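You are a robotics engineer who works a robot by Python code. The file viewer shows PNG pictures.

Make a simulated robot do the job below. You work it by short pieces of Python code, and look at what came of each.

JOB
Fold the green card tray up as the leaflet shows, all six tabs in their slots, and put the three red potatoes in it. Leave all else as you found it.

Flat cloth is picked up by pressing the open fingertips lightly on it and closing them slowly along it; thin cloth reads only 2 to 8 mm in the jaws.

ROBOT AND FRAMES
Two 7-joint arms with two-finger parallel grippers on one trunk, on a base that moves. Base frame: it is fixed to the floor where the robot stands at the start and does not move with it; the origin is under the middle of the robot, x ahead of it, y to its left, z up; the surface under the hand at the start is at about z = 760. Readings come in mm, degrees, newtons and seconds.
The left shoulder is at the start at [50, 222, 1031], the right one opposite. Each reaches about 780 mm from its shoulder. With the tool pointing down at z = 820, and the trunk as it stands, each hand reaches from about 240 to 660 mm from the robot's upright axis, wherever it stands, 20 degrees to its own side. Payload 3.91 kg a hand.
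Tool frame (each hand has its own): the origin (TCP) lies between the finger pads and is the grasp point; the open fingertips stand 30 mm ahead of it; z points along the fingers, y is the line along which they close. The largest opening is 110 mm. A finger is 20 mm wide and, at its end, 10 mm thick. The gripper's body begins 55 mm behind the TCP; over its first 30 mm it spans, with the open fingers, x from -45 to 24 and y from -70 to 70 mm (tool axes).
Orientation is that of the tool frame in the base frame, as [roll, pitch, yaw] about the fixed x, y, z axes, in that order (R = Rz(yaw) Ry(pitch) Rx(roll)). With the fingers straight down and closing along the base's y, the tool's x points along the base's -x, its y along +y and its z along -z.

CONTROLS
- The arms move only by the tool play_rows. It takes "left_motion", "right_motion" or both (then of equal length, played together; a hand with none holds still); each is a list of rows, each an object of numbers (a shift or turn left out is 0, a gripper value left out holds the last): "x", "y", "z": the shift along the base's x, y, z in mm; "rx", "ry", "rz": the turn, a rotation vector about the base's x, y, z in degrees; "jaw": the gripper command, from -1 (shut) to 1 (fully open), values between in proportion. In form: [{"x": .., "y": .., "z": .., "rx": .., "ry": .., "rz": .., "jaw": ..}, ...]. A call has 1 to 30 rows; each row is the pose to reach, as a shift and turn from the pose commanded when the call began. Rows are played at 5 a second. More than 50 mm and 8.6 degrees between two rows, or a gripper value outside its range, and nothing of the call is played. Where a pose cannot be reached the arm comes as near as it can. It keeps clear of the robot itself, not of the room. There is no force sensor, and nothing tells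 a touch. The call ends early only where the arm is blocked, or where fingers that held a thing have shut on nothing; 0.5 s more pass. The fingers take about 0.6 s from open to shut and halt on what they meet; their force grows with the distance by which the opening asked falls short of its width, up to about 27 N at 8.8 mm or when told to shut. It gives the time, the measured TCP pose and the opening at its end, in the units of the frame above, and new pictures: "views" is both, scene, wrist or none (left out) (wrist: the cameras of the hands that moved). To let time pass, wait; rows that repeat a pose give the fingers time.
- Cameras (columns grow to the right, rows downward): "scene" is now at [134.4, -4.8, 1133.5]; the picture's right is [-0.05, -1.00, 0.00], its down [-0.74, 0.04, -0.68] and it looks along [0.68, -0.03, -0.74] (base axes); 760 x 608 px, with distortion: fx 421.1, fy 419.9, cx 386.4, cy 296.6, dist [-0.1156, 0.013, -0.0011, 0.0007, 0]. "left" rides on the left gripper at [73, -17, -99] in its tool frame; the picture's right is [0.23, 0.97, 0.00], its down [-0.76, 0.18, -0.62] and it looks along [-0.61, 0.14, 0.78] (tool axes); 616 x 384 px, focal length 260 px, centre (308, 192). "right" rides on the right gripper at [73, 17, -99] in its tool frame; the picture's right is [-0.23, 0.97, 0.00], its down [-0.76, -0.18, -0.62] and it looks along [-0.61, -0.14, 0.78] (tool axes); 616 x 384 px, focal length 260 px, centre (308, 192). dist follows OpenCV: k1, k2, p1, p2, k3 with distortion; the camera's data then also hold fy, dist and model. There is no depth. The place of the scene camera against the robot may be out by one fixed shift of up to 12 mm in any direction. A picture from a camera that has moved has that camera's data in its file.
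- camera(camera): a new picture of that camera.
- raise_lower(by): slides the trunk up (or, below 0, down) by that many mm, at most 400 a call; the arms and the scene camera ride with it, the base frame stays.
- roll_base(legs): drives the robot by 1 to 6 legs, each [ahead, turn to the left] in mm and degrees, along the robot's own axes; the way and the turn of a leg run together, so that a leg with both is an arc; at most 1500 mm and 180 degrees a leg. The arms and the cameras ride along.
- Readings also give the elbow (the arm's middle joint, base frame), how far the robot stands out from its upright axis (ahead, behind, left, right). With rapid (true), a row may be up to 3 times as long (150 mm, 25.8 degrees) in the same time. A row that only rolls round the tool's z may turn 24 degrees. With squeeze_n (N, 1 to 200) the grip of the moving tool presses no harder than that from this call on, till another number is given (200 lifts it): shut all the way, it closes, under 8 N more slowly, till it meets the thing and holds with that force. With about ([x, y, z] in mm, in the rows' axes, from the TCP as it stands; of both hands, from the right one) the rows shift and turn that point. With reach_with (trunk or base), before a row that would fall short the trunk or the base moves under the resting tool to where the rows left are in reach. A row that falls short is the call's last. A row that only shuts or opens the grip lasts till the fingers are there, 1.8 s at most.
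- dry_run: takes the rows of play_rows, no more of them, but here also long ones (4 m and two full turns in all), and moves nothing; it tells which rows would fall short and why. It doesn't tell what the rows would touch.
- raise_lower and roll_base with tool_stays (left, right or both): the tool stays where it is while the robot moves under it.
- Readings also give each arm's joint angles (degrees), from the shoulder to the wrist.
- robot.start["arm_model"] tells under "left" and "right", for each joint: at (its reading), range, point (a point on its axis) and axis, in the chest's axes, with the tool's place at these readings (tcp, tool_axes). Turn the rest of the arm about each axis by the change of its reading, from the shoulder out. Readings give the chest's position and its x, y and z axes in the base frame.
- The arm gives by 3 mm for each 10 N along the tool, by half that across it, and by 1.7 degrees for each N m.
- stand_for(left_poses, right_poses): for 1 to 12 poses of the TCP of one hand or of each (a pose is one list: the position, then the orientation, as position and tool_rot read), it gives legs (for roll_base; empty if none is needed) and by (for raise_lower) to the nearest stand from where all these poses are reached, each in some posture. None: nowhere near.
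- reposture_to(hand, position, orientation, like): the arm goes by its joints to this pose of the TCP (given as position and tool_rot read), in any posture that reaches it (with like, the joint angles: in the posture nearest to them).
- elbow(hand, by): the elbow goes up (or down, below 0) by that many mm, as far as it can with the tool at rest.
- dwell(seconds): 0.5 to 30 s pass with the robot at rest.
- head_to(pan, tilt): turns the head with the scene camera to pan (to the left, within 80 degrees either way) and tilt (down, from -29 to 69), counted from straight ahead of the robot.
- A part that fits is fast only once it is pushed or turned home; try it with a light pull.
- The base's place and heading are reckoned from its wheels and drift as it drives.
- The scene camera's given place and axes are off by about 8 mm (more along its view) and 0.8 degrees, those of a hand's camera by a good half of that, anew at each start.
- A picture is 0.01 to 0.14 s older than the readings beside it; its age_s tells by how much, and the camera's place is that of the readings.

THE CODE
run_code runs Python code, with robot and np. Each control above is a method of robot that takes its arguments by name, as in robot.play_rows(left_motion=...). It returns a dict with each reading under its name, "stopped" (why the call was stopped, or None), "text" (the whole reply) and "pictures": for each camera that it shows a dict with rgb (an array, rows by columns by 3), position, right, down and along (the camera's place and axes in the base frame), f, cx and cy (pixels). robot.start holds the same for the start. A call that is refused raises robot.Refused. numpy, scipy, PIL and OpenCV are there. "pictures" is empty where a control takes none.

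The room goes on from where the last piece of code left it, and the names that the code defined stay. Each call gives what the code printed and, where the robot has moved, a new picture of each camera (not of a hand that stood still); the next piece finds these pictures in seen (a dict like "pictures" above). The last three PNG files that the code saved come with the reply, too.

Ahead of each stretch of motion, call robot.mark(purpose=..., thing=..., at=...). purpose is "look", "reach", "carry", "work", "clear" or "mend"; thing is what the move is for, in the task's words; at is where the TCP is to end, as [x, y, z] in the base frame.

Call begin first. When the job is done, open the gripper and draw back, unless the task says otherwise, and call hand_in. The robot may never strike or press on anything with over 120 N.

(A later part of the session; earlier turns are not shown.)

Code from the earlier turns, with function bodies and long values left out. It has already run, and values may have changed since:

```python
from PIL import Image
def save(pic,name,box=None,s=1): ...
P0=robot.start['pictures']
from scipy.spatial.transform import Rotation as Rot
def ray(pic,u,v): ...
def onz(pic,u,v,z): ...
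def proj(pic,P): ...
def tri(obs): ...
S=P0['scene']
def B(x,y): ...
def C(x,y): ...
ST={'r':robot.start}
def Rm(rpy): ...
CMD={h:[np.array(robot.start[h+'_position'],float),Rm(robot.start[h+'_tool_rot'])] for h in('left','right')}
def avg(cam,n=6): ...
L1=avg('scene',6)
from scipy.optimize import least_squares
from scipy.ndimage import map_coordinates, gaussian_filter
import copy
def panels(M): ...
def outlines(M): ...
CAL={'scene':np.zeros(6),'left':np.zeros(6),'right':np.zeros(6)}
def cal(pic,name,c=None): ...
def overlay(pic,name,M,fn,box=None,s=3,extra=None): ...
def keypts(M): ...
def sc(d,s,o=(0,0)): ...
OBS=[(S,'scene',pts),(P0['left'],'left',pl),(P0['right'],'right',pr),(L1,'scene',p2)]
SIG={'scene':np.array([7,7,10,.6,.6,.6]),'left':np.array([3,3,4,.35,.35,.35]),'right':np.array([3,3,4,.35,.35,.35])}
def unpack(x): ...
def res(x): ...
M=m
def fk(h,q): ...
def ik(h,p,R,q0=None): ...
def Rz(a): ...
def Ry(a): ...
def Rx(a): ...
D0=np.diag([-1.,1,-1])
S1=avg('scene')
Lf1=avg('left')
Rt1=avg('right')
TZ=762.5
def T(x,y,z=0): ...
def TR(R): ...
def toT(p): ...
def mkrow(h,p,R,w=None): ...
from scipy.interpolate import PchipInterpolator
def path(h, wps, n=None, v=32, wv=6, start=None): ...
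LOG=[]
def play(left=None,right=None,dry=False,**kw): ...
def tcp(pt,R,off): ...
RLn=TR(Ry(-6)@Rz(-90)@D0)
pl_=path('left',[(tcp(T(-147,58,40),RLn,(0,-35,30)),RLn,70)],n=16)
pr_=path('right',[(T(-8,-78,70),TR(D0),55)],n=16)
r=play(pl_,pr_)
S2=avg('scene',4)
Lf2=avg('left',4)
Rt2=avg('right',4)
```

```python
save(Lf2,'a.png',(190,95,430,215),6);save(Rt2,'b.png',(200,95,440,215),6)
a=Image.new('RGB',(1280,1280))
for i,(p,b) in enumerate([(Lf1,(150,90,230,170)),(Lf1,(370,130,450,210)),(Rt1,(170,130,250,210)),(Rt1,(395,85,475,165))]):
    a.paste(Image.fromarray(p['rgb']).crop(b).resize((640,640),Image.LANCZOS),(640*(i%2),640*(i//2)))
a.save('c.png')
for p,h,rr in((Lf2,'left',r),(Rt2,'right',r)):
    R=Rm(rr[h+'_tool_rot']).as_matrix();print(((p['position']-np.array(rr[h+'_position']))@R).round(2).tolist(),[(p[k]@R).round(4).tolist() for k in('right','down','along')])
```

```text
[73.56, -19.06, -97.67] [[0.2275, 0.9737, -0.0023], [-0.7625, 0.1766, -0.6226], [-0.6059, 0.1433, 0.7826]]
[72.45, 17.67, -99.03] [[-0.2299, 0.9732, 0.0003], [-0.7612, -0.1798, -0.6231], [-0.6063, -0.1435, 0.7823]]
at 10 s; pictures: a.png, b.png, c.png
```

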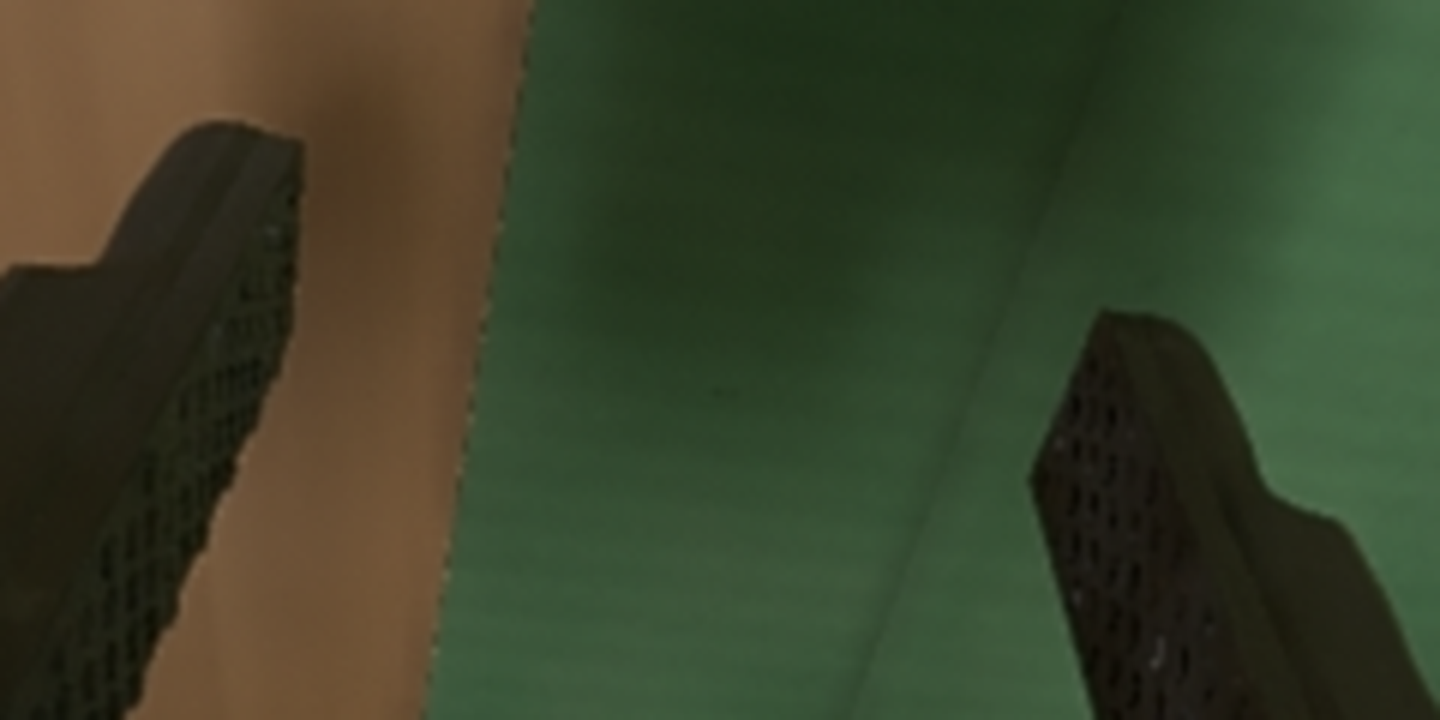

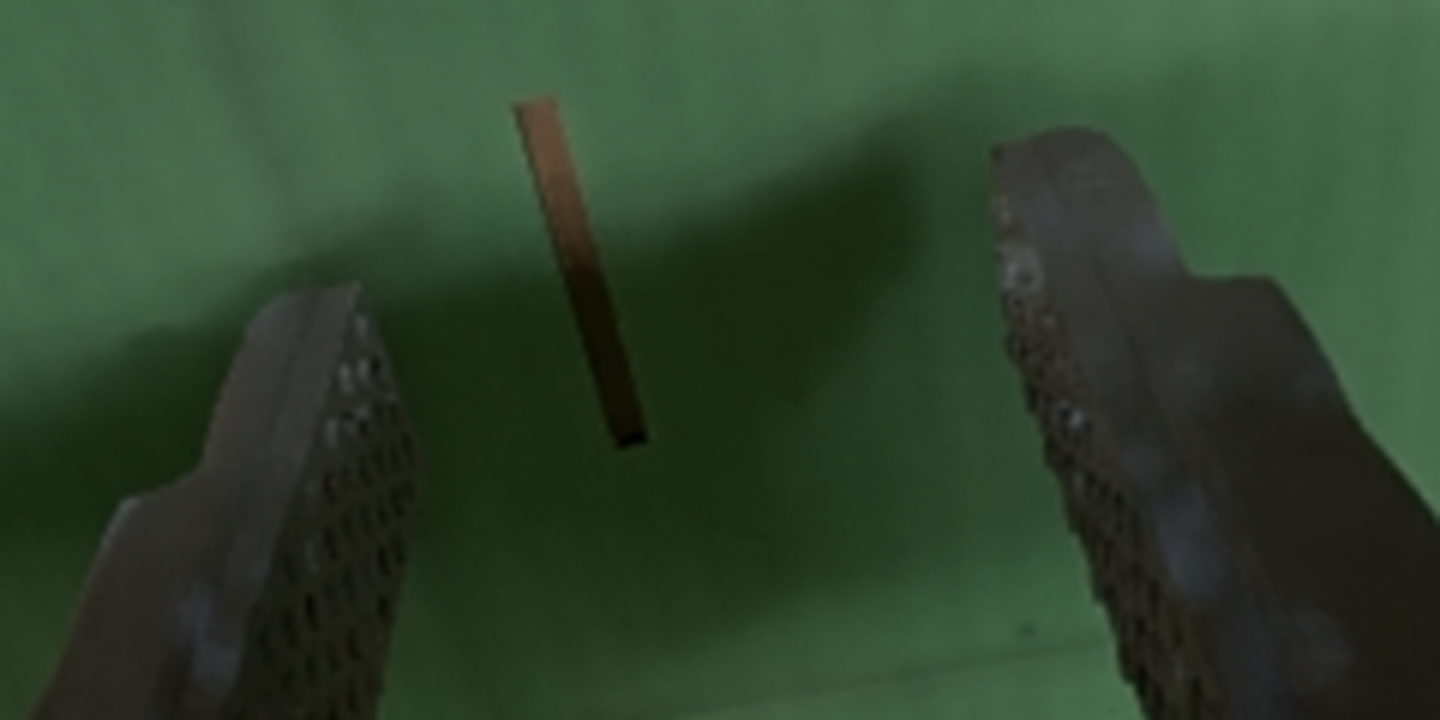

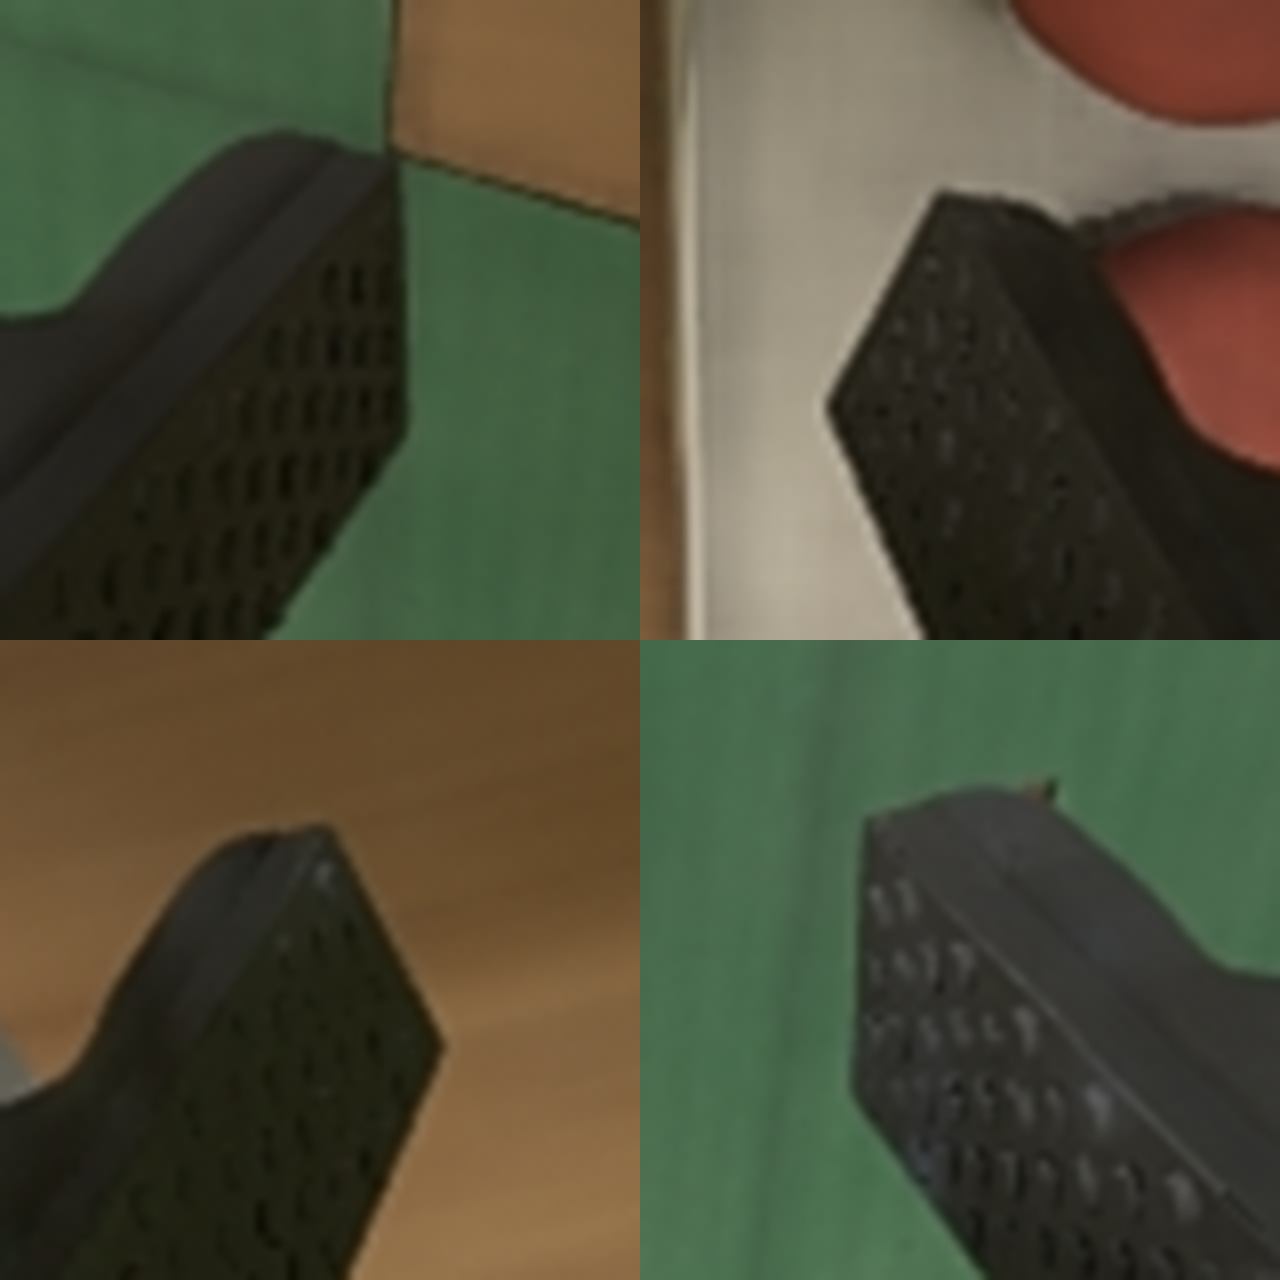

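```python
rr=robot.camera(camera='left');print(rr['text'][:400])
def toolpic(h):
    s=1 if h=='left' else -1
    al=np.array([-.6065,.1428*s,.7821]);al/=np.linalg.norm(al);ri=np.array([.2292*s,.9734,0]);ri-=al*(ri@al);ri/=np.linalg.norm(ri)
    return dict(position=np.array([72.8,-17.1*s,-98.6]),right=ri,down=np.cross(al,ri),along=al,f=259.5,cx=308.,cy=192.)
def z8(o,x,y,s=8): return (o[0]+x/s-.5,o[1]+y/s-.5)
FT=[('left',1,-55.05,z8((150,90),399,158)),('left',-1,-55.05,z8((150,90),409,430)),('left',1,55.05,z8((370,130),301,190)),('left',-1,55.05,z8((370,130),185,405)),
    ('right',1,-55.1,z8((170,130),328,183)),('right',-1,-55.1,z8((170,130),446,405)),('right',1,55.1,z8((395,85),224,179)),('right',-1,55.1,z8((395,85),209,452)),
    ('left',1,-35.05,z8((190,95),305,143,6)),('left',1,35.05,z8((190,95),1103,308,6)),('left',-1,35.05,z8((190,95),1029,480,6)),
    ('right',1,-27.05,z8((200,95),359,284,6)),('right',1,27.05,z8((200,95),990,148,6))]
for h,sx,y,uv in FT: print(h,proj(toolpic(h),[10*sx,y,30])[0],np.round(uv,1))
pl2=sc({'slotL n':(1040,192),'slotL f':(1167,222),'base FL':(1364,160)},2.3)
pr2=sc({'base NR':(498,94),'R ear near in':(228,117),'R ear near out':(126,149),'slotR n':(666,257),'slotR f':(701,388),'base FR':(662,503),'Rend far':(279,556),'slotL f':(1358,259),'base FL':(1391,379)},2.3)
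ps1=sc({'Lend near':(285,612),'Lend far':(389,471),'base NL':(537,671),'base NR':(1009,752),'base FR':(1012,554),'base FL':(622,496),'Rend near':(1323,788),'Rend far':(1279,603),'nearwall R':(1006,869),'nearwall L':(493,773)},2)
OBS2=[(Lf2,'left',pl2),(Rt2,'right',pr2),(S1,'scene',ps1)]
for k in ['aN','aF','aL1','aL2','aL3','aR1','aR2','aR3']: M[k]=0
free=['cx','cy','cz','yaw','Lh','Wh','H','He','G','Hi','Wi','E','tabc','tabh','by','bl']
def res(x):
    m,c=unpack(x[:-4]);r=[];m0=dict(m);m0['cx']+=x[-4];m0['cy']+=x[-3];m0['yaw']+=x[-2]
    for mm,OO in((m0,OBS),(m,OBS2)):
      K=keypts(mm)
      for pic,n,d in OO:
        q=cal(pic,n,c[n]);r+=list(((proj(q,[K[k] for k in d])-np.array(list(d.values())))/.7).ravel())
    for h,sx,y,uv in FT: r+=list((proj(cal(toolpic(h),h,c[h]),[x[-1]*sx,y,30])[0]-uv)/.5)
    for n in c: r+=list(c[n]/SIG[n])
    return r
s=least_squares(res,np.r_[[M[k] for k in free],np.zeros(21),10],loss='soft_l1')
m,c=unpack(s.x[:-4]);sd=np.sqrt(np.diag(np.linalg.inv(s.jac.T@s.jac)))
print({k:(round(float(m[k]),1),round(float(e),1)) for k,e in zip(free,sd)});print(c,s.x[-4:],np.std(s.fun))
M=m;CAL.update(c);DR=s.x[-4:-1]
```

```text
taken
left [208.  115.8] [199.4 109.2]
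left [208.2 149.3] [200.6 143.2]
left [405.3 158.2] [407.1 153.2]
left [390.6 185.3] [392.6 180.1]
right [210.7 158.2] [210.5 152.4]
right [225.4 185.3] [225.2 180.1]
right [408.1 115.8] [422.5 106.9]
right [407.9 149.3] [420.6 141. ]
left [247.2 124.2] [240.3 118.3]
left [372.6 151.2] [373.3 145.8]
left [360.1 179.3] [361.  174.5]
right [256.8 148.3] [259.3 141.8]
right [353.5 127.5] [364.5 119.2]
{'cx': (600.4, 0.4), 'cy': (-56.7, 0.3), 'cz': (758.0, 0.6), 'yaw': (-14.9, 0.1), 'Lh': (123.3, 0.2), 'Wh': (70.5, 0.3), 'H': (63.2, 0.4), 'He': (67.3, 0.3), 'G': (30.2, 0.4), 'Hi': (64.4, 0.5), 'Wi': (63.6, 0.4), 'E': (80.7, 0.3), 'tabc': (111.5, 0.3), 'tabh': (11.9, 0.4), 'by': (95.0, 0.3), 'bl': (22.7, 0.3)}
{'scene': array([-7.2, -1.6, 13.8, -0.7,  0.7, -0.7]), 'left': array([ 2.3,  2.6,  6.4,  0.2, -0.3,  0.2]), 'right': array([-3.7,  2.5,  9.6,  0.1,  0.2, -0.2])} [ 1.1 -0.2 -0.   9.5] 0.6967620027985711
at 10 s; pictures: none, as the robot has not moved
```

```python
def samples(M,step=8):
    out=[]
    for i,(p,a,b,o,k) in enumerate(outlines(M)):
        L=np.linalg.norm(b-a);n=max(1,int(L/step))
        for j in range(n): out.append((i,(j+.5)/n))
    return np.array(out)
def spts(M,sm,campos,side=None):
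    Pn=panels(M);E=outlines(M)
    A=np.array([Pn[p][0]+a[0]*Pn[p][1]+a[1]*Pn[p][2] for p,a,b,o,k in E]);Bq=np.array([Pn[p][0]+b[0]*Pn[p][1]+b[1]*Pn[p][2] for p,a,b,o,k in E])
    N=np.array([Pn[e[0]][3] for e in E]);O=np.array([Pn[p][1]*o[0]+Pn[p][2]*o[1] for p,a,b,o,k in E])
    i=sm[:,0].astype(int);P=A[i]+(Bq[i]-A[i])*sm[:,1:2];sg=np.sign(((campos-P)*N[i]).sum(1))[:,None] if side is None else side
    D=Bq[i]-A[i];return P+N[i]*sg*M['t']/2,D/np.linalg.norm(D,axis=1)[:,None],O[i],N[i]*sg
def measure(pic,name,M,rad=3.5):
    q=cal(pic,name);sm=samples(M);E=outlines(M);P,D,O,N=spts(M,sm,q['position']);im=pic['rgb'].astype(float);Hh,Ww=im.shape[:2]
    uv=proj(q,P);tv=proj(q,P+D)-uv;ov=proj(q,P+O)-uv;out=[]
    for j in range(len(sm)):
        u=uv[j]
        if (P[j]-q['position'])@q['along']<30 or not(6<u[0]<Ww-7 and 6<u[1]<Hh-7): continue
        n=np.array([-tv[j,1],tv[j,0]]);n/=np.linalg.norm(n);k=E[int(sm[j,0])][4]
        if n@ov[j]<0:n=-n
        ts=np.arange(-rad,rad+.01,.25);tt=np.array([n[1],-n[0]])
        pr=np.mean([np.stack([map_coordinates(im[...,c],[u[1]+ts*n[1]+w*tt[1],u[0]+ts*n[0]+w*tt[0]],order=1) for c in range(3)],1) for w in(-.7,0,.7)],0)
        g=(pr[:,1]-pr[:,0]);ci=pr[:3].mean(0)
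        if (ci[1]-ci[0])/(ci[1]+ci[0])<.14: continue
        if k=='c': continue
        co=pr[np.argmin(g)]
        if (co[0]-co[1])/(co[1]+co[0])<.08: continue
        ab=np.linalg.lstsq(np.c_[ci,co],pr.T,rcond=None)[0];a=ab[0];ix=np.argmax(a<.5)
        if ix<3: continue
        t=ts[ix-1]+.25*(a[ix-1]-.5)/(a[ix-1]-a[ix]);out.append((sm[j,0],sm[j,1],*(u+n*t),*n))
    return np.array(out)
M.update(sx=69.5,s0=7.5,s1=19.5,tabw0=5.5,tabw1=3,bw=2.5,t=2.5)
def cal(pic,name,c=None):
    c=CAL[name] if c is None else c
    A=np.c_[pic['right'],pic['down'],pic['along']];q=dict(pic);d=pic.get('d',np.zeros(6))
    q['position']=np.array(pic['position'])+A@(c[:3]+d[:3]);A=A@Rot.from_rotvec(c[3:6]+d[3:],degrees=True).as_matrix()
    q['right'],q['down'],q['along']=A.T
    if len(c)>6: q['fy']=pic.get('fy',pic['f'])*(1+c[6]/100);q['f']=pic['f']*(1+c[6]/100)
    return q
for n in CAL: CAL[n]=np.r_[CAL[n][:6],0];SIG[n]=np.r_[SIG[n][:6],.7]
PICS=[(S,'scene',0),(P0['left'],'left',0),(P0['right'],'right',0),(L1,'scene',0),(S1,'scene',1),(Lf1,'left',1),(Rt1,'right',1),(S2,'scene',1),(Lf2,'left',1),(Rt2,'right',1)]
FG=np.array([9.5,0,30.])
def bundle(PICS,free):
    global M,DR,FG
    def mdl(m,dr,e):
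        if e: return m
        m0=dict(m);m0['cx']+=dr[0];m0['cy']+=dr[1];m0['yaw']+=dr[2];return m0
    ms=[measure(p,n,mdl(M,DR,e)) for p,n,e in PICS];nf=len(free)
    def un(x):
        m=dict(M);m.update(zip(free,x));return m,dict(zip(CAL,x[nf:nf+21].reshape(3,7))),x[nf+21:nf+24],x[nf+24:nf+27],x[nf+27:].reshape(-1,6)
    def res(x):
        m,c,dr,fg,ds=un(x);r=[]
        for e0 in(0,1):
            idx=[i for i,p in enumerate(PICS) if p[2]==e0]
            PP=spts(mdl(m,dr,e0),np.vstack([ms[i] for i in idx])[:,:2],None,1)[0];o=0
            for i in idx:
                p,n,e=PICS[i];z=ms[i];q=cal(dict(p,d=ds[i]),n,c[n]);e=((proj(q,PP[o:o+len(z)])-z[:,2:4])*z[:,4:6]).sum(1)/.35;o+=len(z)
                r.append(np.sign(e)*np.sqrt(2*np.log1p(e*e/2)))
        for h,sx,y,uv in FT: r.append((proj(cal(toolpic(h),h,c[h]),[fg[0]*sx,y+np.sign(y)*fg[1],fg[2]])[0]-uv)/.5)
        for n in c: r.append(c[n]/SIG[n])
        r.append((fg-[10,0,30])/[1,1,2]);r.append((ds/[.5,.5,.5,.07,.07,.07]).ravel());r.append([(m['Lh']-m['Lw'])/1.5,(m['Wh']-m['We'])/1.5])
        return np.concatenate(r)
    x0=np.r_[[M[k] for k in free],np.concatenate(list(CAL.values())),DR,FG,np.concatenate([p.get('d',np.zeros(6)) for p,_,_ in PICS])]
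    s=least_squares(res,x0,max_nfev=8,x_scale='jac');M,c,DR,FG,ds=un(s.x);CAL.update(c);sd=np.sqrt(np.diag(np.linalg.pinv(s.jac.T@s.jac)))
    for (p,_,_),d in zip(PICS,ds): p['d']=d
    print([len(z) for z in ms],np.std(s.fun));print({k:(round(float(M[k]),1),round(float(e),1)) for k,e in zip(free,sd)});print(c,DR,FG);print(ds)
free=['cx','cy','cz','yaw','Lh','Wh','Lw','We','H','He','G','Hi','Wi','E','tabc','tabh','tabw0','tabw1','by','bl','bw','sx','sw','s0','s1','ith']
bundle(PICS,free);bundle(PICS,free)
overlay(Lf2,'left',M,'a.png',None,2.3);overlay(Rt2,'right',M,'b.png',None,2.3)
```

```text
[189, 97, 82, 172, 218, 83, 81, 127, 47, 58] 0.4803199948007389
{'cx': (599.2, 0.4), 'cy': (-55.8, 0.3), 'cz': (759.9, 1.3), 'yaw': (-14.9, 0.1), 'Lh': (123.0, 1.5), 'Wh': (69.9, 1.5), 'Lw': (123.0, 0.2), 'We': (69.9, 0.1), 'H': (64.0, 1.5), 'He': (67.0, 1.5), 'G': (30.8, 0.2), 'Hi': (64.1, 0.1), 'Wi': (65.4, 0.1), 'E': (80.8, 0.1), 'tabc': (111.0, 0.2), 'tabh': (11.7, 0.1), 'tabw0': (-13.6, 24.0), 'tabw1': (22.6, 24.0), 'by': (95.0, 0.1), 'bl': (22.8, 0.1), 'bw': (2.5, 0.0), 'sx': (69.9, 0.1), 'sw': (2.8, 0.1), 's0': (7.9, 0.2), 's1': (20.3, 0.2), 'ith': (3.0, 0.1)}
{'scene': array([-8.1, -0.7, 14.3, -0.6,  0.8, -0.7, -0.1]), 'left': array([ 2.3,  2.4,  5. ,  0.2, -0.3,  0.1,  0.1]), 'right': array([-3.6,  2.2,  7.3,  0. ,  0.1, -0.2,  0.3])} [ 1.3 -1.2 -0. ] [ 9.6  0.9 30.9]
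[[ 0.1 -0.2  0.1  0.   0.  -0. ]
 [ 0.   0.1 -0.8  0.  -0.   0. ]
 [ 0.2 -0.3 -0.1  0.   0.  -0. ]
 [ 0.3  0.1  0.4 -0.   0.   0. ]
 [-0.3  0.1 -0.2 -0.  -0.  -0. ]
 [ 0.   0.4  0.2 -0.   0.1 -0. ]
 [-0.5  0.  -0.3 -0.   0.   0. ]
 [-0.1 -0.  -0.3 -0.  -0.   0. ]
 [ 0.5  0.1  0.4 -0.  -0.  -0. ]
 [ 0.2 -0.7  0.4  0.1 -0.  -0. ]]
[193, 96, 80, 174, 219, 88, 90, 127, 59, 71] 0.5285004369181945
{'cx': (599.2, 0.4), 'cy': (-55.7, 0.3), 'cz': (759.7, 1.3), 'yaw': (-15.0, 0.1), 'Lh': (123.0, 1.5), 'Wh': (69.9, 1.5), 'Lw': (123.0, 0.2), 'We': (69.9, 0.1), 'H': (64.0, 1.5), 'He': (67.0, 1.5), 'G': (30.8, 0.2), 'Hi': (64.1, 0.1), 'Wi': (65.7, 0.1), 'E': (80.8, 0.1), 'tabc': (118.4, 81.7), 'tabh': (11.7, 0.1), 'tabw0': (-13.5, 73.7), 'tabw1': (-4004576.1, 0.0), 'by': (95.0, 0.1), 'bl': (22.9, 0.1), 'bw': (2.4, 0.0), 'sx': (69.9, 0.1), 'sw': (2.8, 0.1), 's0': (7.9, 0.2), 's1': (20.4, 0.2), 'ith': (3.0, 0.1)}
{'scene': array([-8.3, -0.6, 14.3, -0.6,  0.8, -0.7, -0.1]), 'left': array([ 2.3,  2.2,  4.8,  0.2, -0.3,  0.1,  0.3]), 'right': array([-3.5,  2. ,  7.7,  0. ,  0.1, -0.2,  0.1])} [ 1.4 -1.3 -0. ] [ 9.6  1.  31.2]
[[ 0.1 -0.2  0.   0.   0.  -0. ]
 [ 0.   0.1 -0.9  0.  -0.   0. ]
 [ 0.3 -0.3 -0.  -0.   0.  -0. ]
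 [ 0.3  0.   0.4 -0.   0.   0. ]
 [-0.3  0.1 -0.2 -0.  -0.  -0. ]
 [ 0.   0.3  0.1 -0.   0.1 -0. ]
 [-0.5  0.1 -0.2 -0.   0.   0. ]
 [-0.1  0.1 -0.2 -0.  -0.   0. ]
 [ 0.6  0.1  0.5  0.  -0.  -0. ]
 [ 0.2 -0.8  0.4  0.1 -0.  -0. ]]
at 10 s; pictures: a.png, b.png
```

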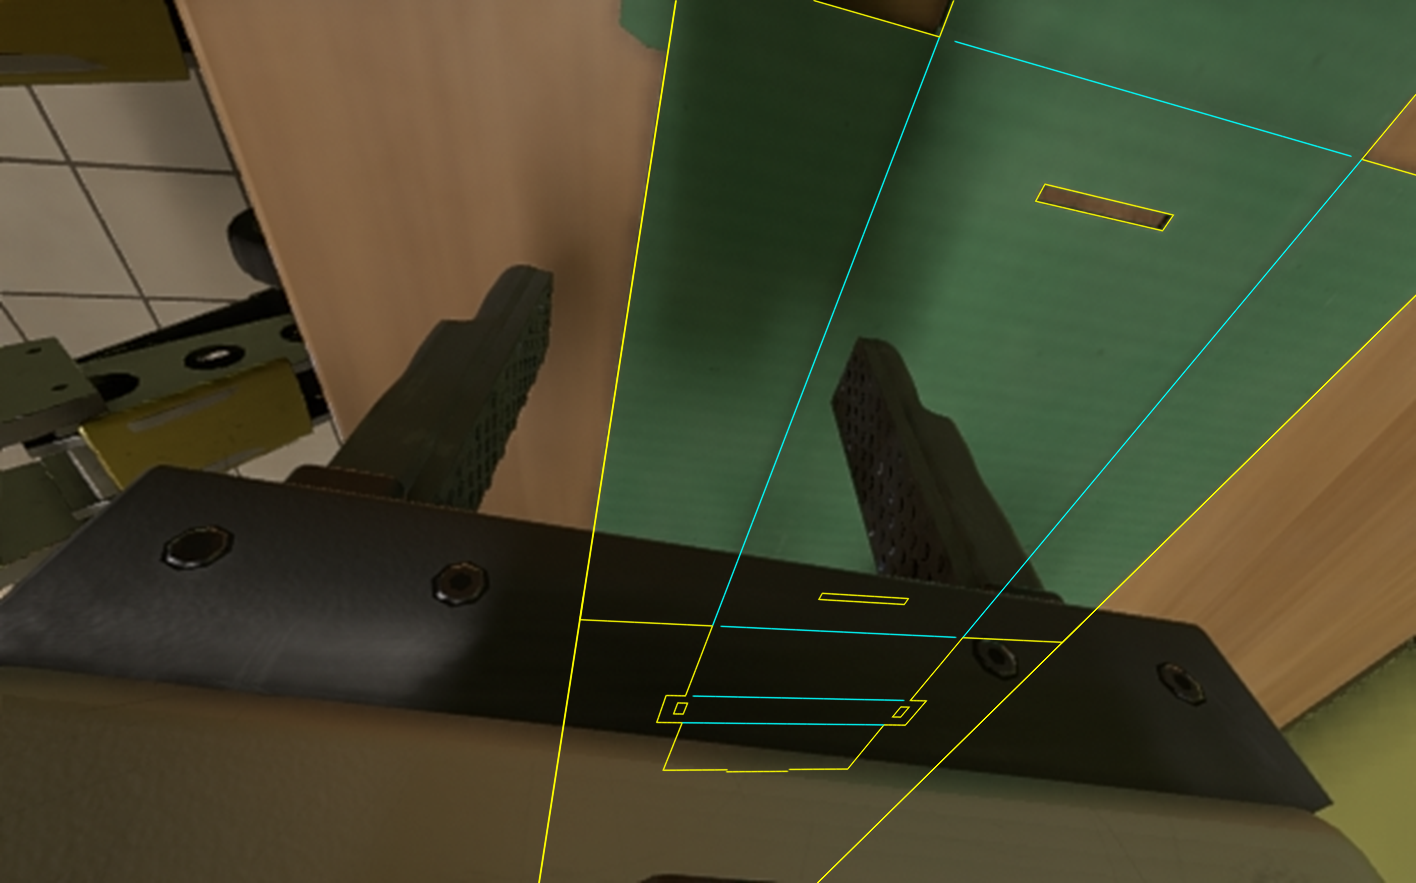

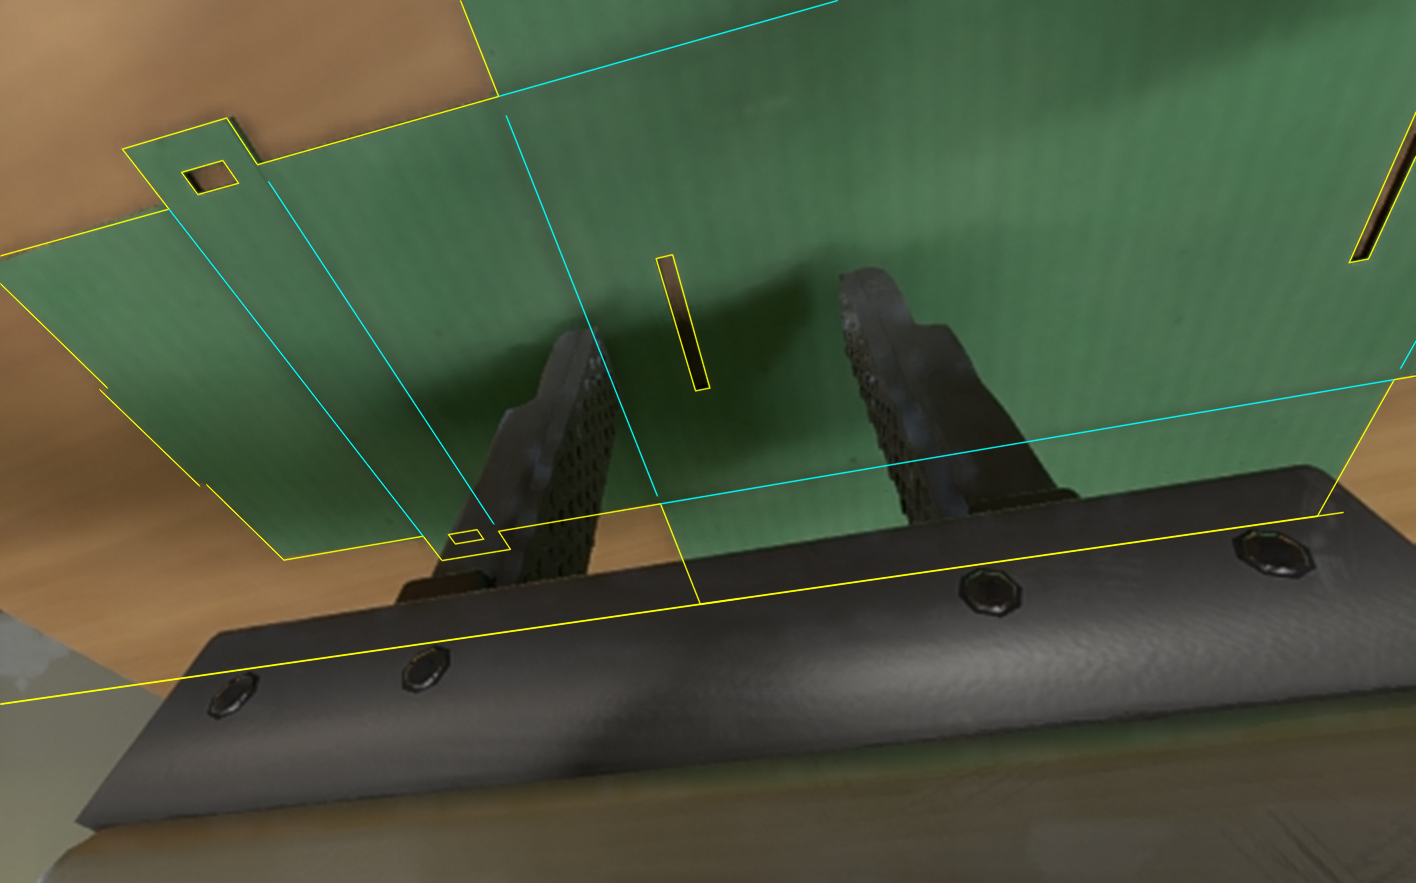

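```python
M.update(tabc=111,tabw0=5.7,tabw1=2.7)
TZ=759.5
pl_=path('left',[(tcp(T(-141,55,2.5),RLn,(0,-35,30)),RLn,70)],n=6)
pr_=path('right',[(T(-10,-78,29),TR(D0),55)],n=6)
robot.mark(purpose='reach',thing='near long wall of the green card tray',at=list(pl_[-1][0]))
r=play(pl_,pr_)
def shots(n=3): return {c:avg(c,n) for c in('scene','left','right')}
def show(V,m=None,sbox=(120,150,700,470),ss=2.4):
    m=m or M;overlay(V['scene'],'scene',m,'a.png',sbox,ss);overlay(V['left'],'left',m,'b.png',(0,0,616,290),2.2);overlay(V['right'],'right',m,'c.png',(0,0,616,290),2.2)
V3=shots();show(V3)
```

```text
left T [-108.8   53.7   36.6] err(T) [ 0.5 -1.3  0.6] rot [0.2 0.2 0. ] w 70.1 q [ 81.  37. -90. 125.  75. -89.  -7.]
right T [-11.1 -79.7  33.1] err(T) [-1.1 -1.7  4.1] rot [ 0.1 -0.2 -0.1] w 53.4 q [  81.   22.  -87.   95.  -99.   90. -101.]
t 11.6
at 12 s; pictures: scene, right, left, a.png, b.png, c.png
```

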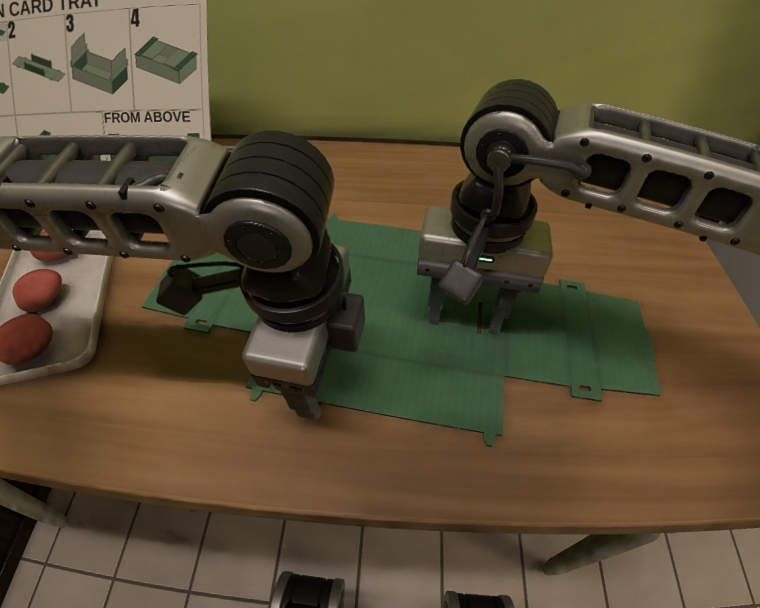

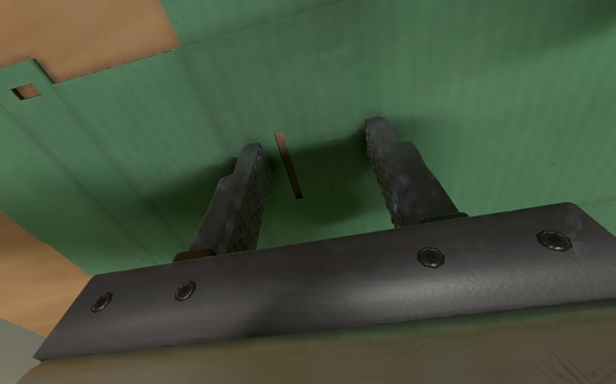

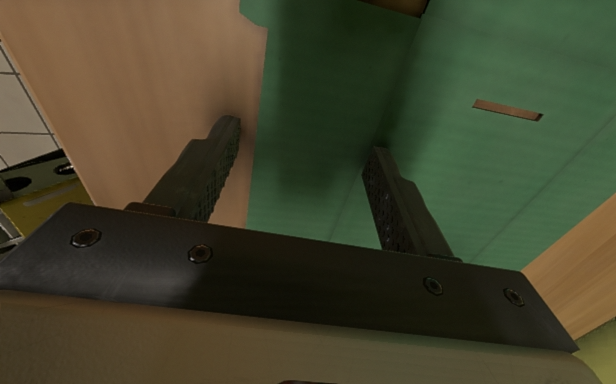

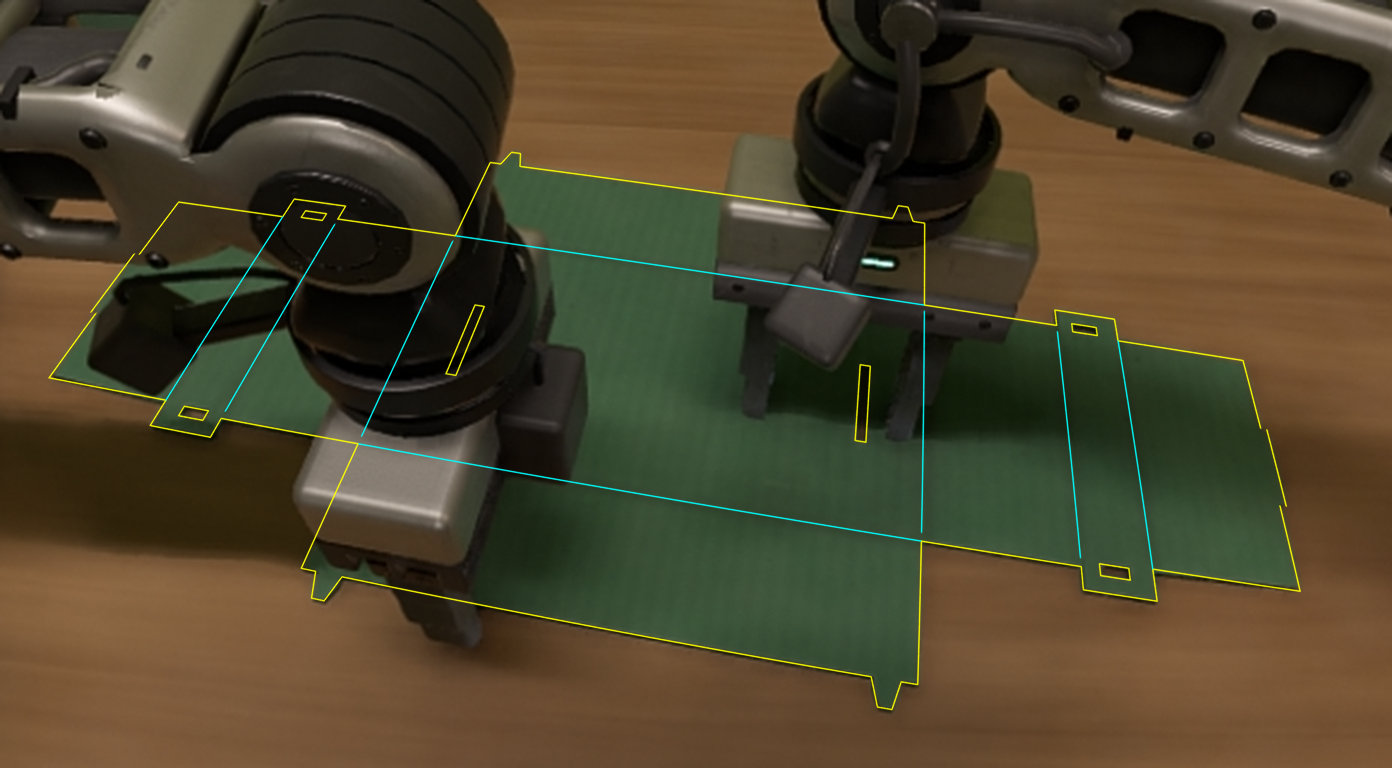

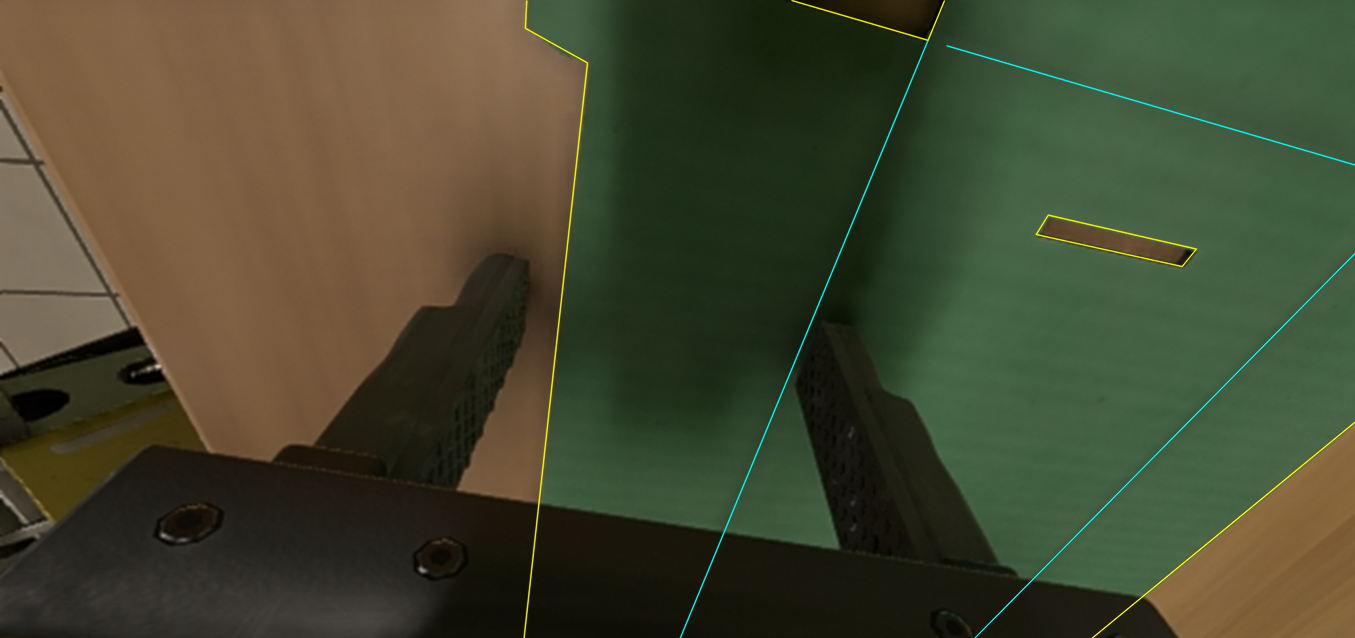

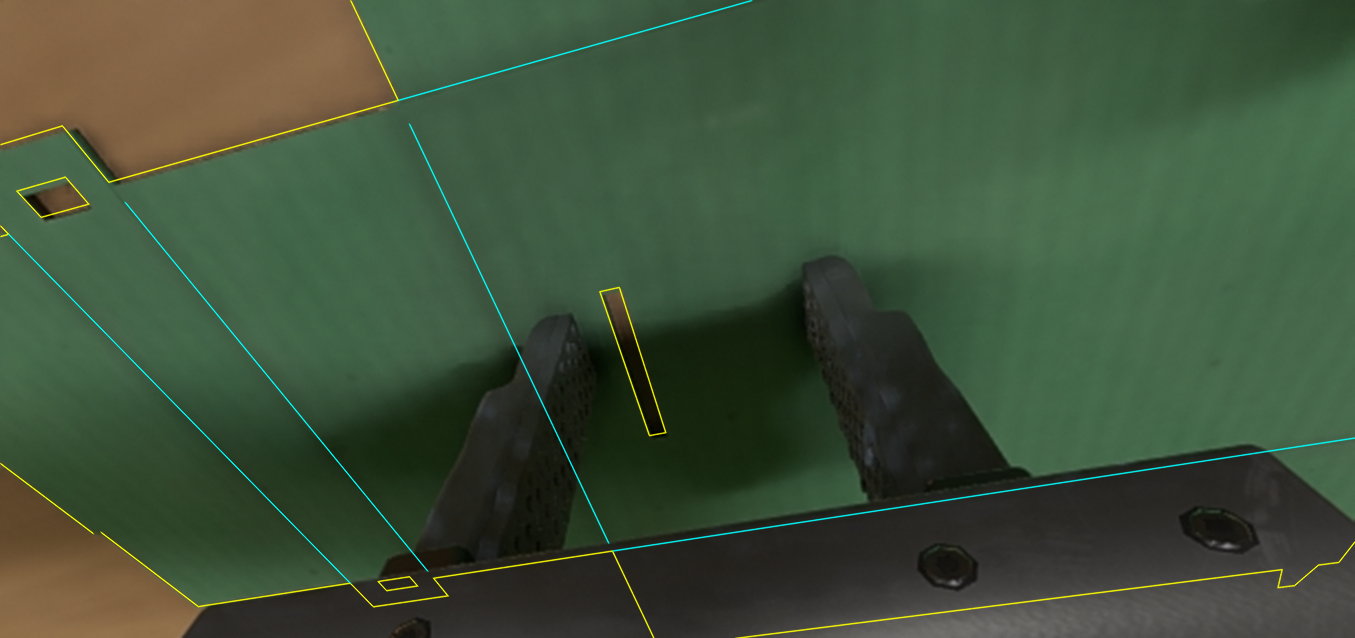

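```python
def LN(x,z,w=70): return (tcp(T(x,55,z),RLn,(0,-w/2,30)),RLn,w)
rows=[LN(-138,-.8),LN(-134,-1.2),LN(-131.5,-1.0)]
for th in(2,5,9,14,20,27,34,40):
    a=np.radians(th);rows.append(LN(-70-64*np.cos(a)+2.7,64*np.sin(a)-.8))
robot.mark(purpose='work',thing='near long wall of the green card tray',at=list(rows[-1][0]))
r=play(rows)
V4=shots(2);show(V4,dict(M,aN=40))
```

```text
left T [-84.9  53.4  74.9] err(T) [-0.3 -1.6  1.1] rot [-0.1 -0.2 -0.1] w 70.1 q [ 85.  36. -86. 121.  81. -92. -11.]
right T [-10.8 -79.5  33.1] err(T) [-0.8 -1.5  4.1] rot [-0.  -0.3 -0.4] w 53.7 q [  81.   22.  -87.   95.  -99.   90. -101.]
t 14.4
at 14 s; pictures: scene, left, a.png, b.png, c.png
```

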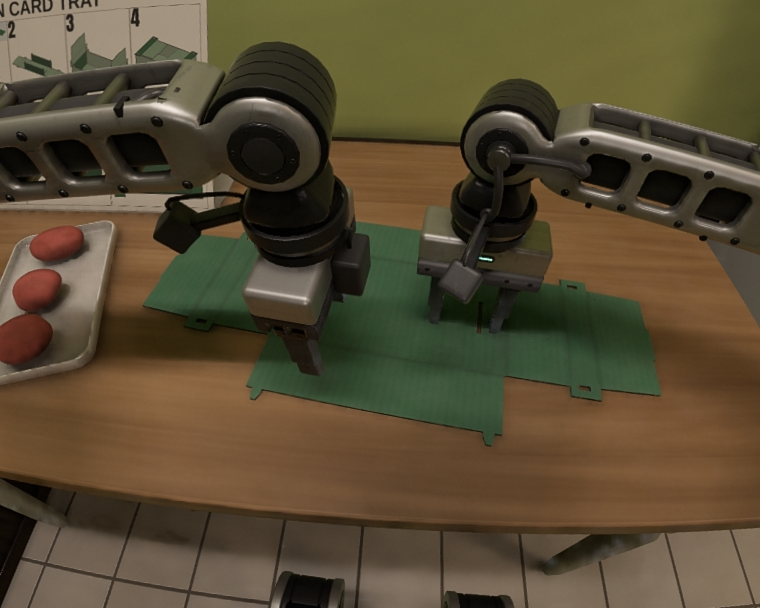

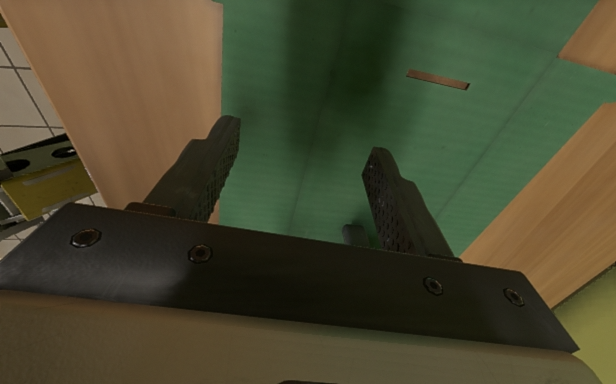

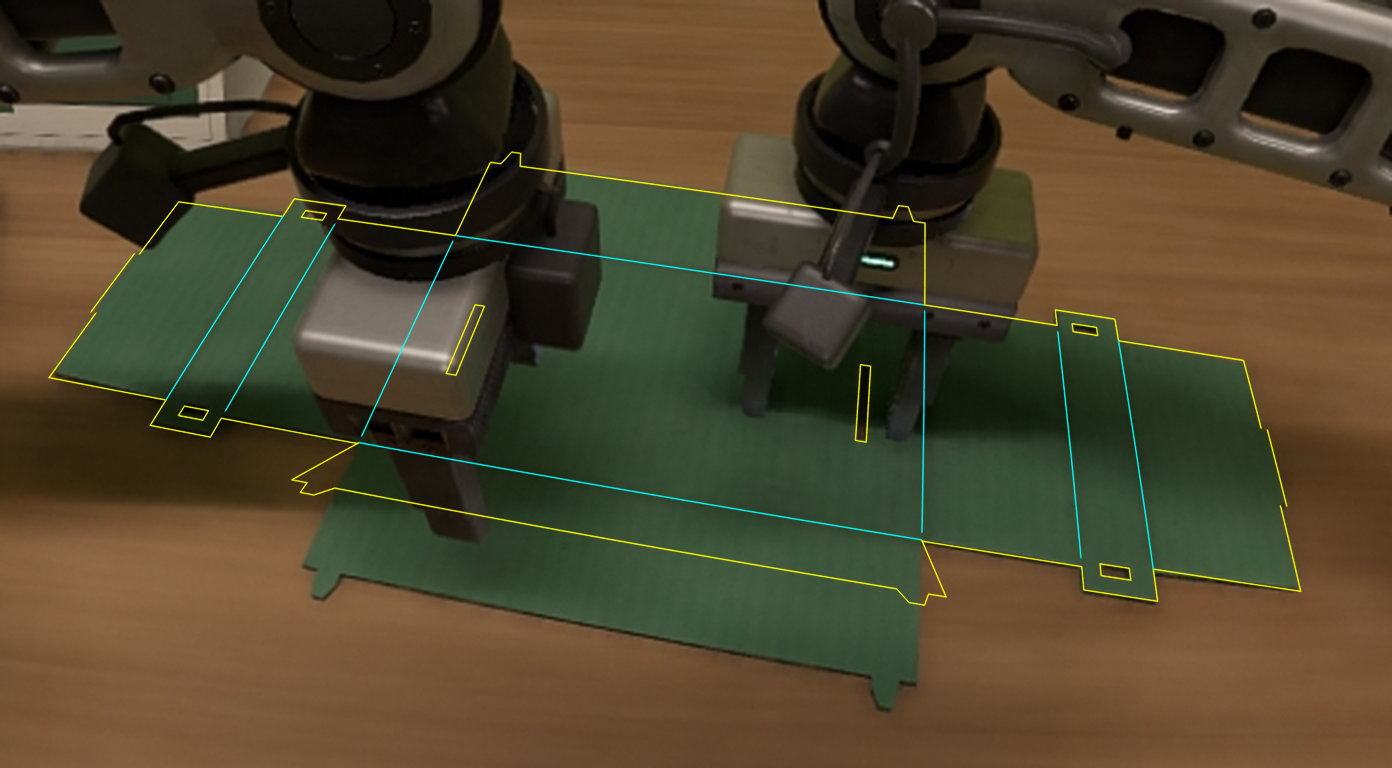

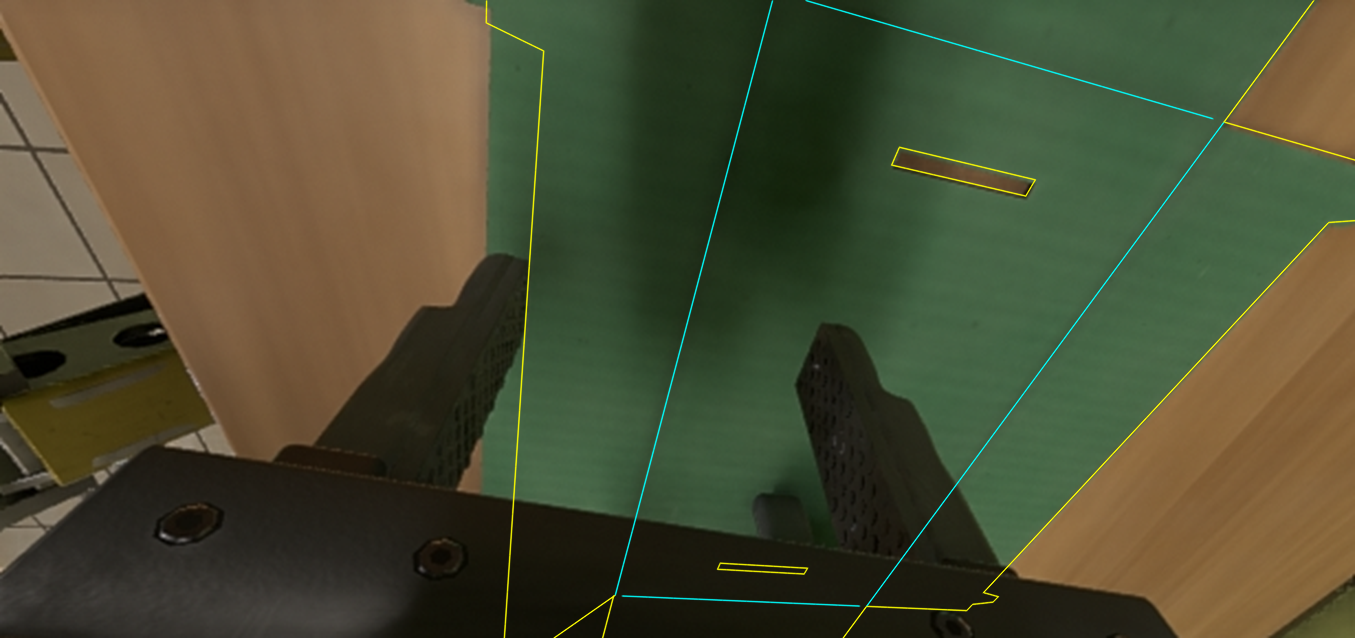

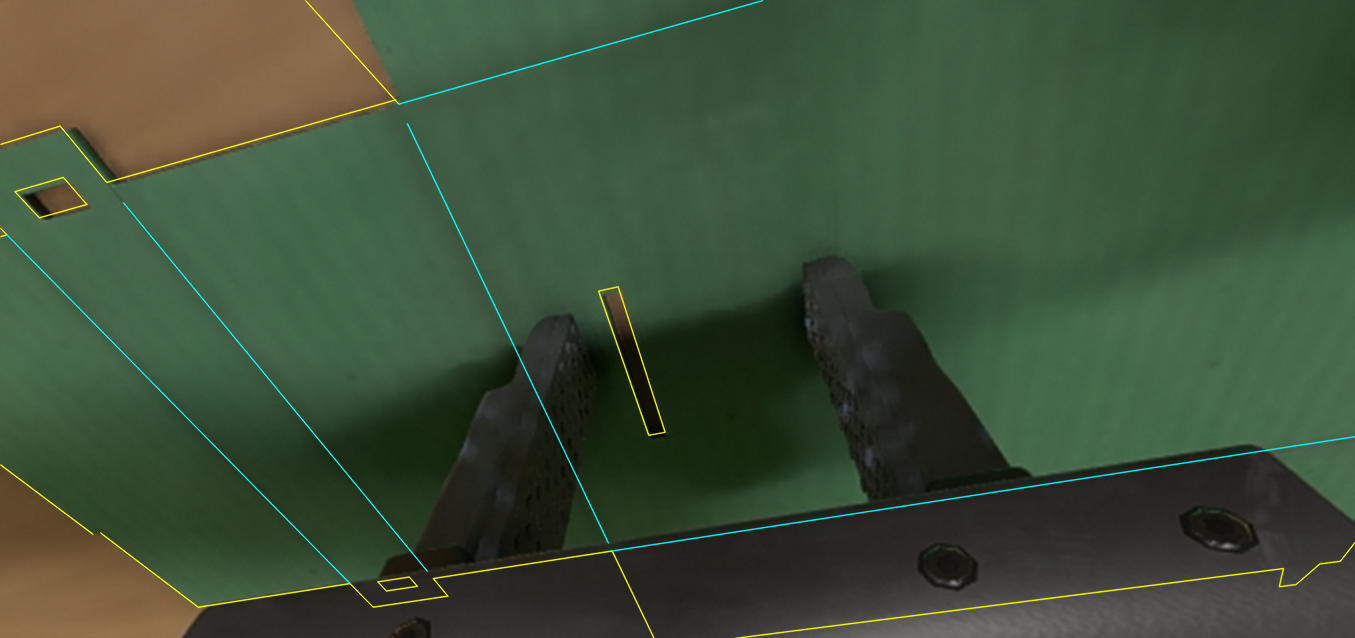

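```python
def fit(V,free,m=None,rad=3.5,it=2,pr=True,skip=()):
    m=dict(m or M)
    for _ in range(it):
        ms={n:measure(p,n,m,rad) for n,p in V.items()};E=outlines(m)
        ms={n:z[[E[int(i)][0] not in skip for i in z[:,0]]] for n,z in ms.items() if len(z)};ms={n:z for n,z in ms.items() if len(z)};nf=len(free);x0=np.array([m[k] for k in free],float)
        def res(x):
            mm=dict(m);mm.update(zip(free,x));r=[];ds=x[nf:].reshape(-1,6)
            for (n,z),d in zip(ms.items(),ds):
                q=cal(dict(V[n],d=d),n);e=((proj(q,spts(mm,z[:,:2],q['position'])[0])-z[:,2:4])*z[:,4:6]).sum(1)/.4
                r.append(np.sign(e)*np.sqrt(2*np.log1p(e*e/2)))
            r.append((ds/[.5,.5,.5,.07,.07,.07]).ravel());r.append((x[:nf]-x0)/10);return np.concatenate(r)
        s=least_squares(res,np.r_[x0,np.zeros(6*len(ms))],max_nfev=12,x_scale='jac');m.update(zip(free,s.x))
    sd=np.sqrt(np.diag(np.linalg.pinv(s.jac.T@s.jac)))
    for n,d in zip(ms,s.x[nf:].reshape(-1,6)): V[n]['d']=d
    if pr: print({n:len(z) for n,z in ms.items()},round(np.std(s.fun),2),{k:(round(float(m[k]),2),round(float(e),2)) for k,e in zip(free,sd)})
    return m
fit(V3,['cx','cy','yaw','aN']);m=fit(V4,['cx','cy','yaw','aN'])
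rows=path('left',[LN(-137,12),LN(-138,-.5)],n=6)+[LN(-134,-1.5),LN(-130,-1.5),LN(-127.5,-1.2)]
robot.mark(purpose='mend',thing='near long wall of the green card tray',at=list(rows[-1][0]))
r=play(rows)
V5=shots(2);m=fit(V5,['cx','cy','yaw','aN']);show(V5,m)
save(V5['left'],'c.png',(170,80,330,200),7)
```

```text
{'scene': 119, 'left': 41, 'right': 28} 0.43 {'cx': (599.57, 0.31), 'cy': (-55.81, 0.33), 'yaw': (-14.95, 0.05), 'aN': (-0.07, 0.21)}
{'scene': 142, 'left': 50, 'right': 30} 0.43 {'cx': (599.89, 0.32), 'cy': (-56.01, 0.33), 'yaw': (-15.14, 0.05), 'aN': (0.08, 0.19)}
left T [-99.4  54.8  35.2] err(T) [-3.6 -0.2  2.9] rot [ 0.   1.1 -0.3] w 71.3 q [ 81.  37. -90. 122.  76. -88. -10.]
right T [-10.7 -79.5  33.1] err(T) [-0.7 -1.5  4.1] rot [-0.  -0.4 -0.4] w 53.7 q [  81.   22.  -87.   95.  -99.   90. -101.]
t 16.4
{'scene': 128, 'left': 35, 'right': 26} 0.49 {'cx': (600.18, 0.31), 'cy': (-55.72, 0.33), 'yaw': (-15.16, 0.05), 'aN': (0.06, 0.21)}
at 16 s; pictures: scene, left, a.png, b.png, c.png
```

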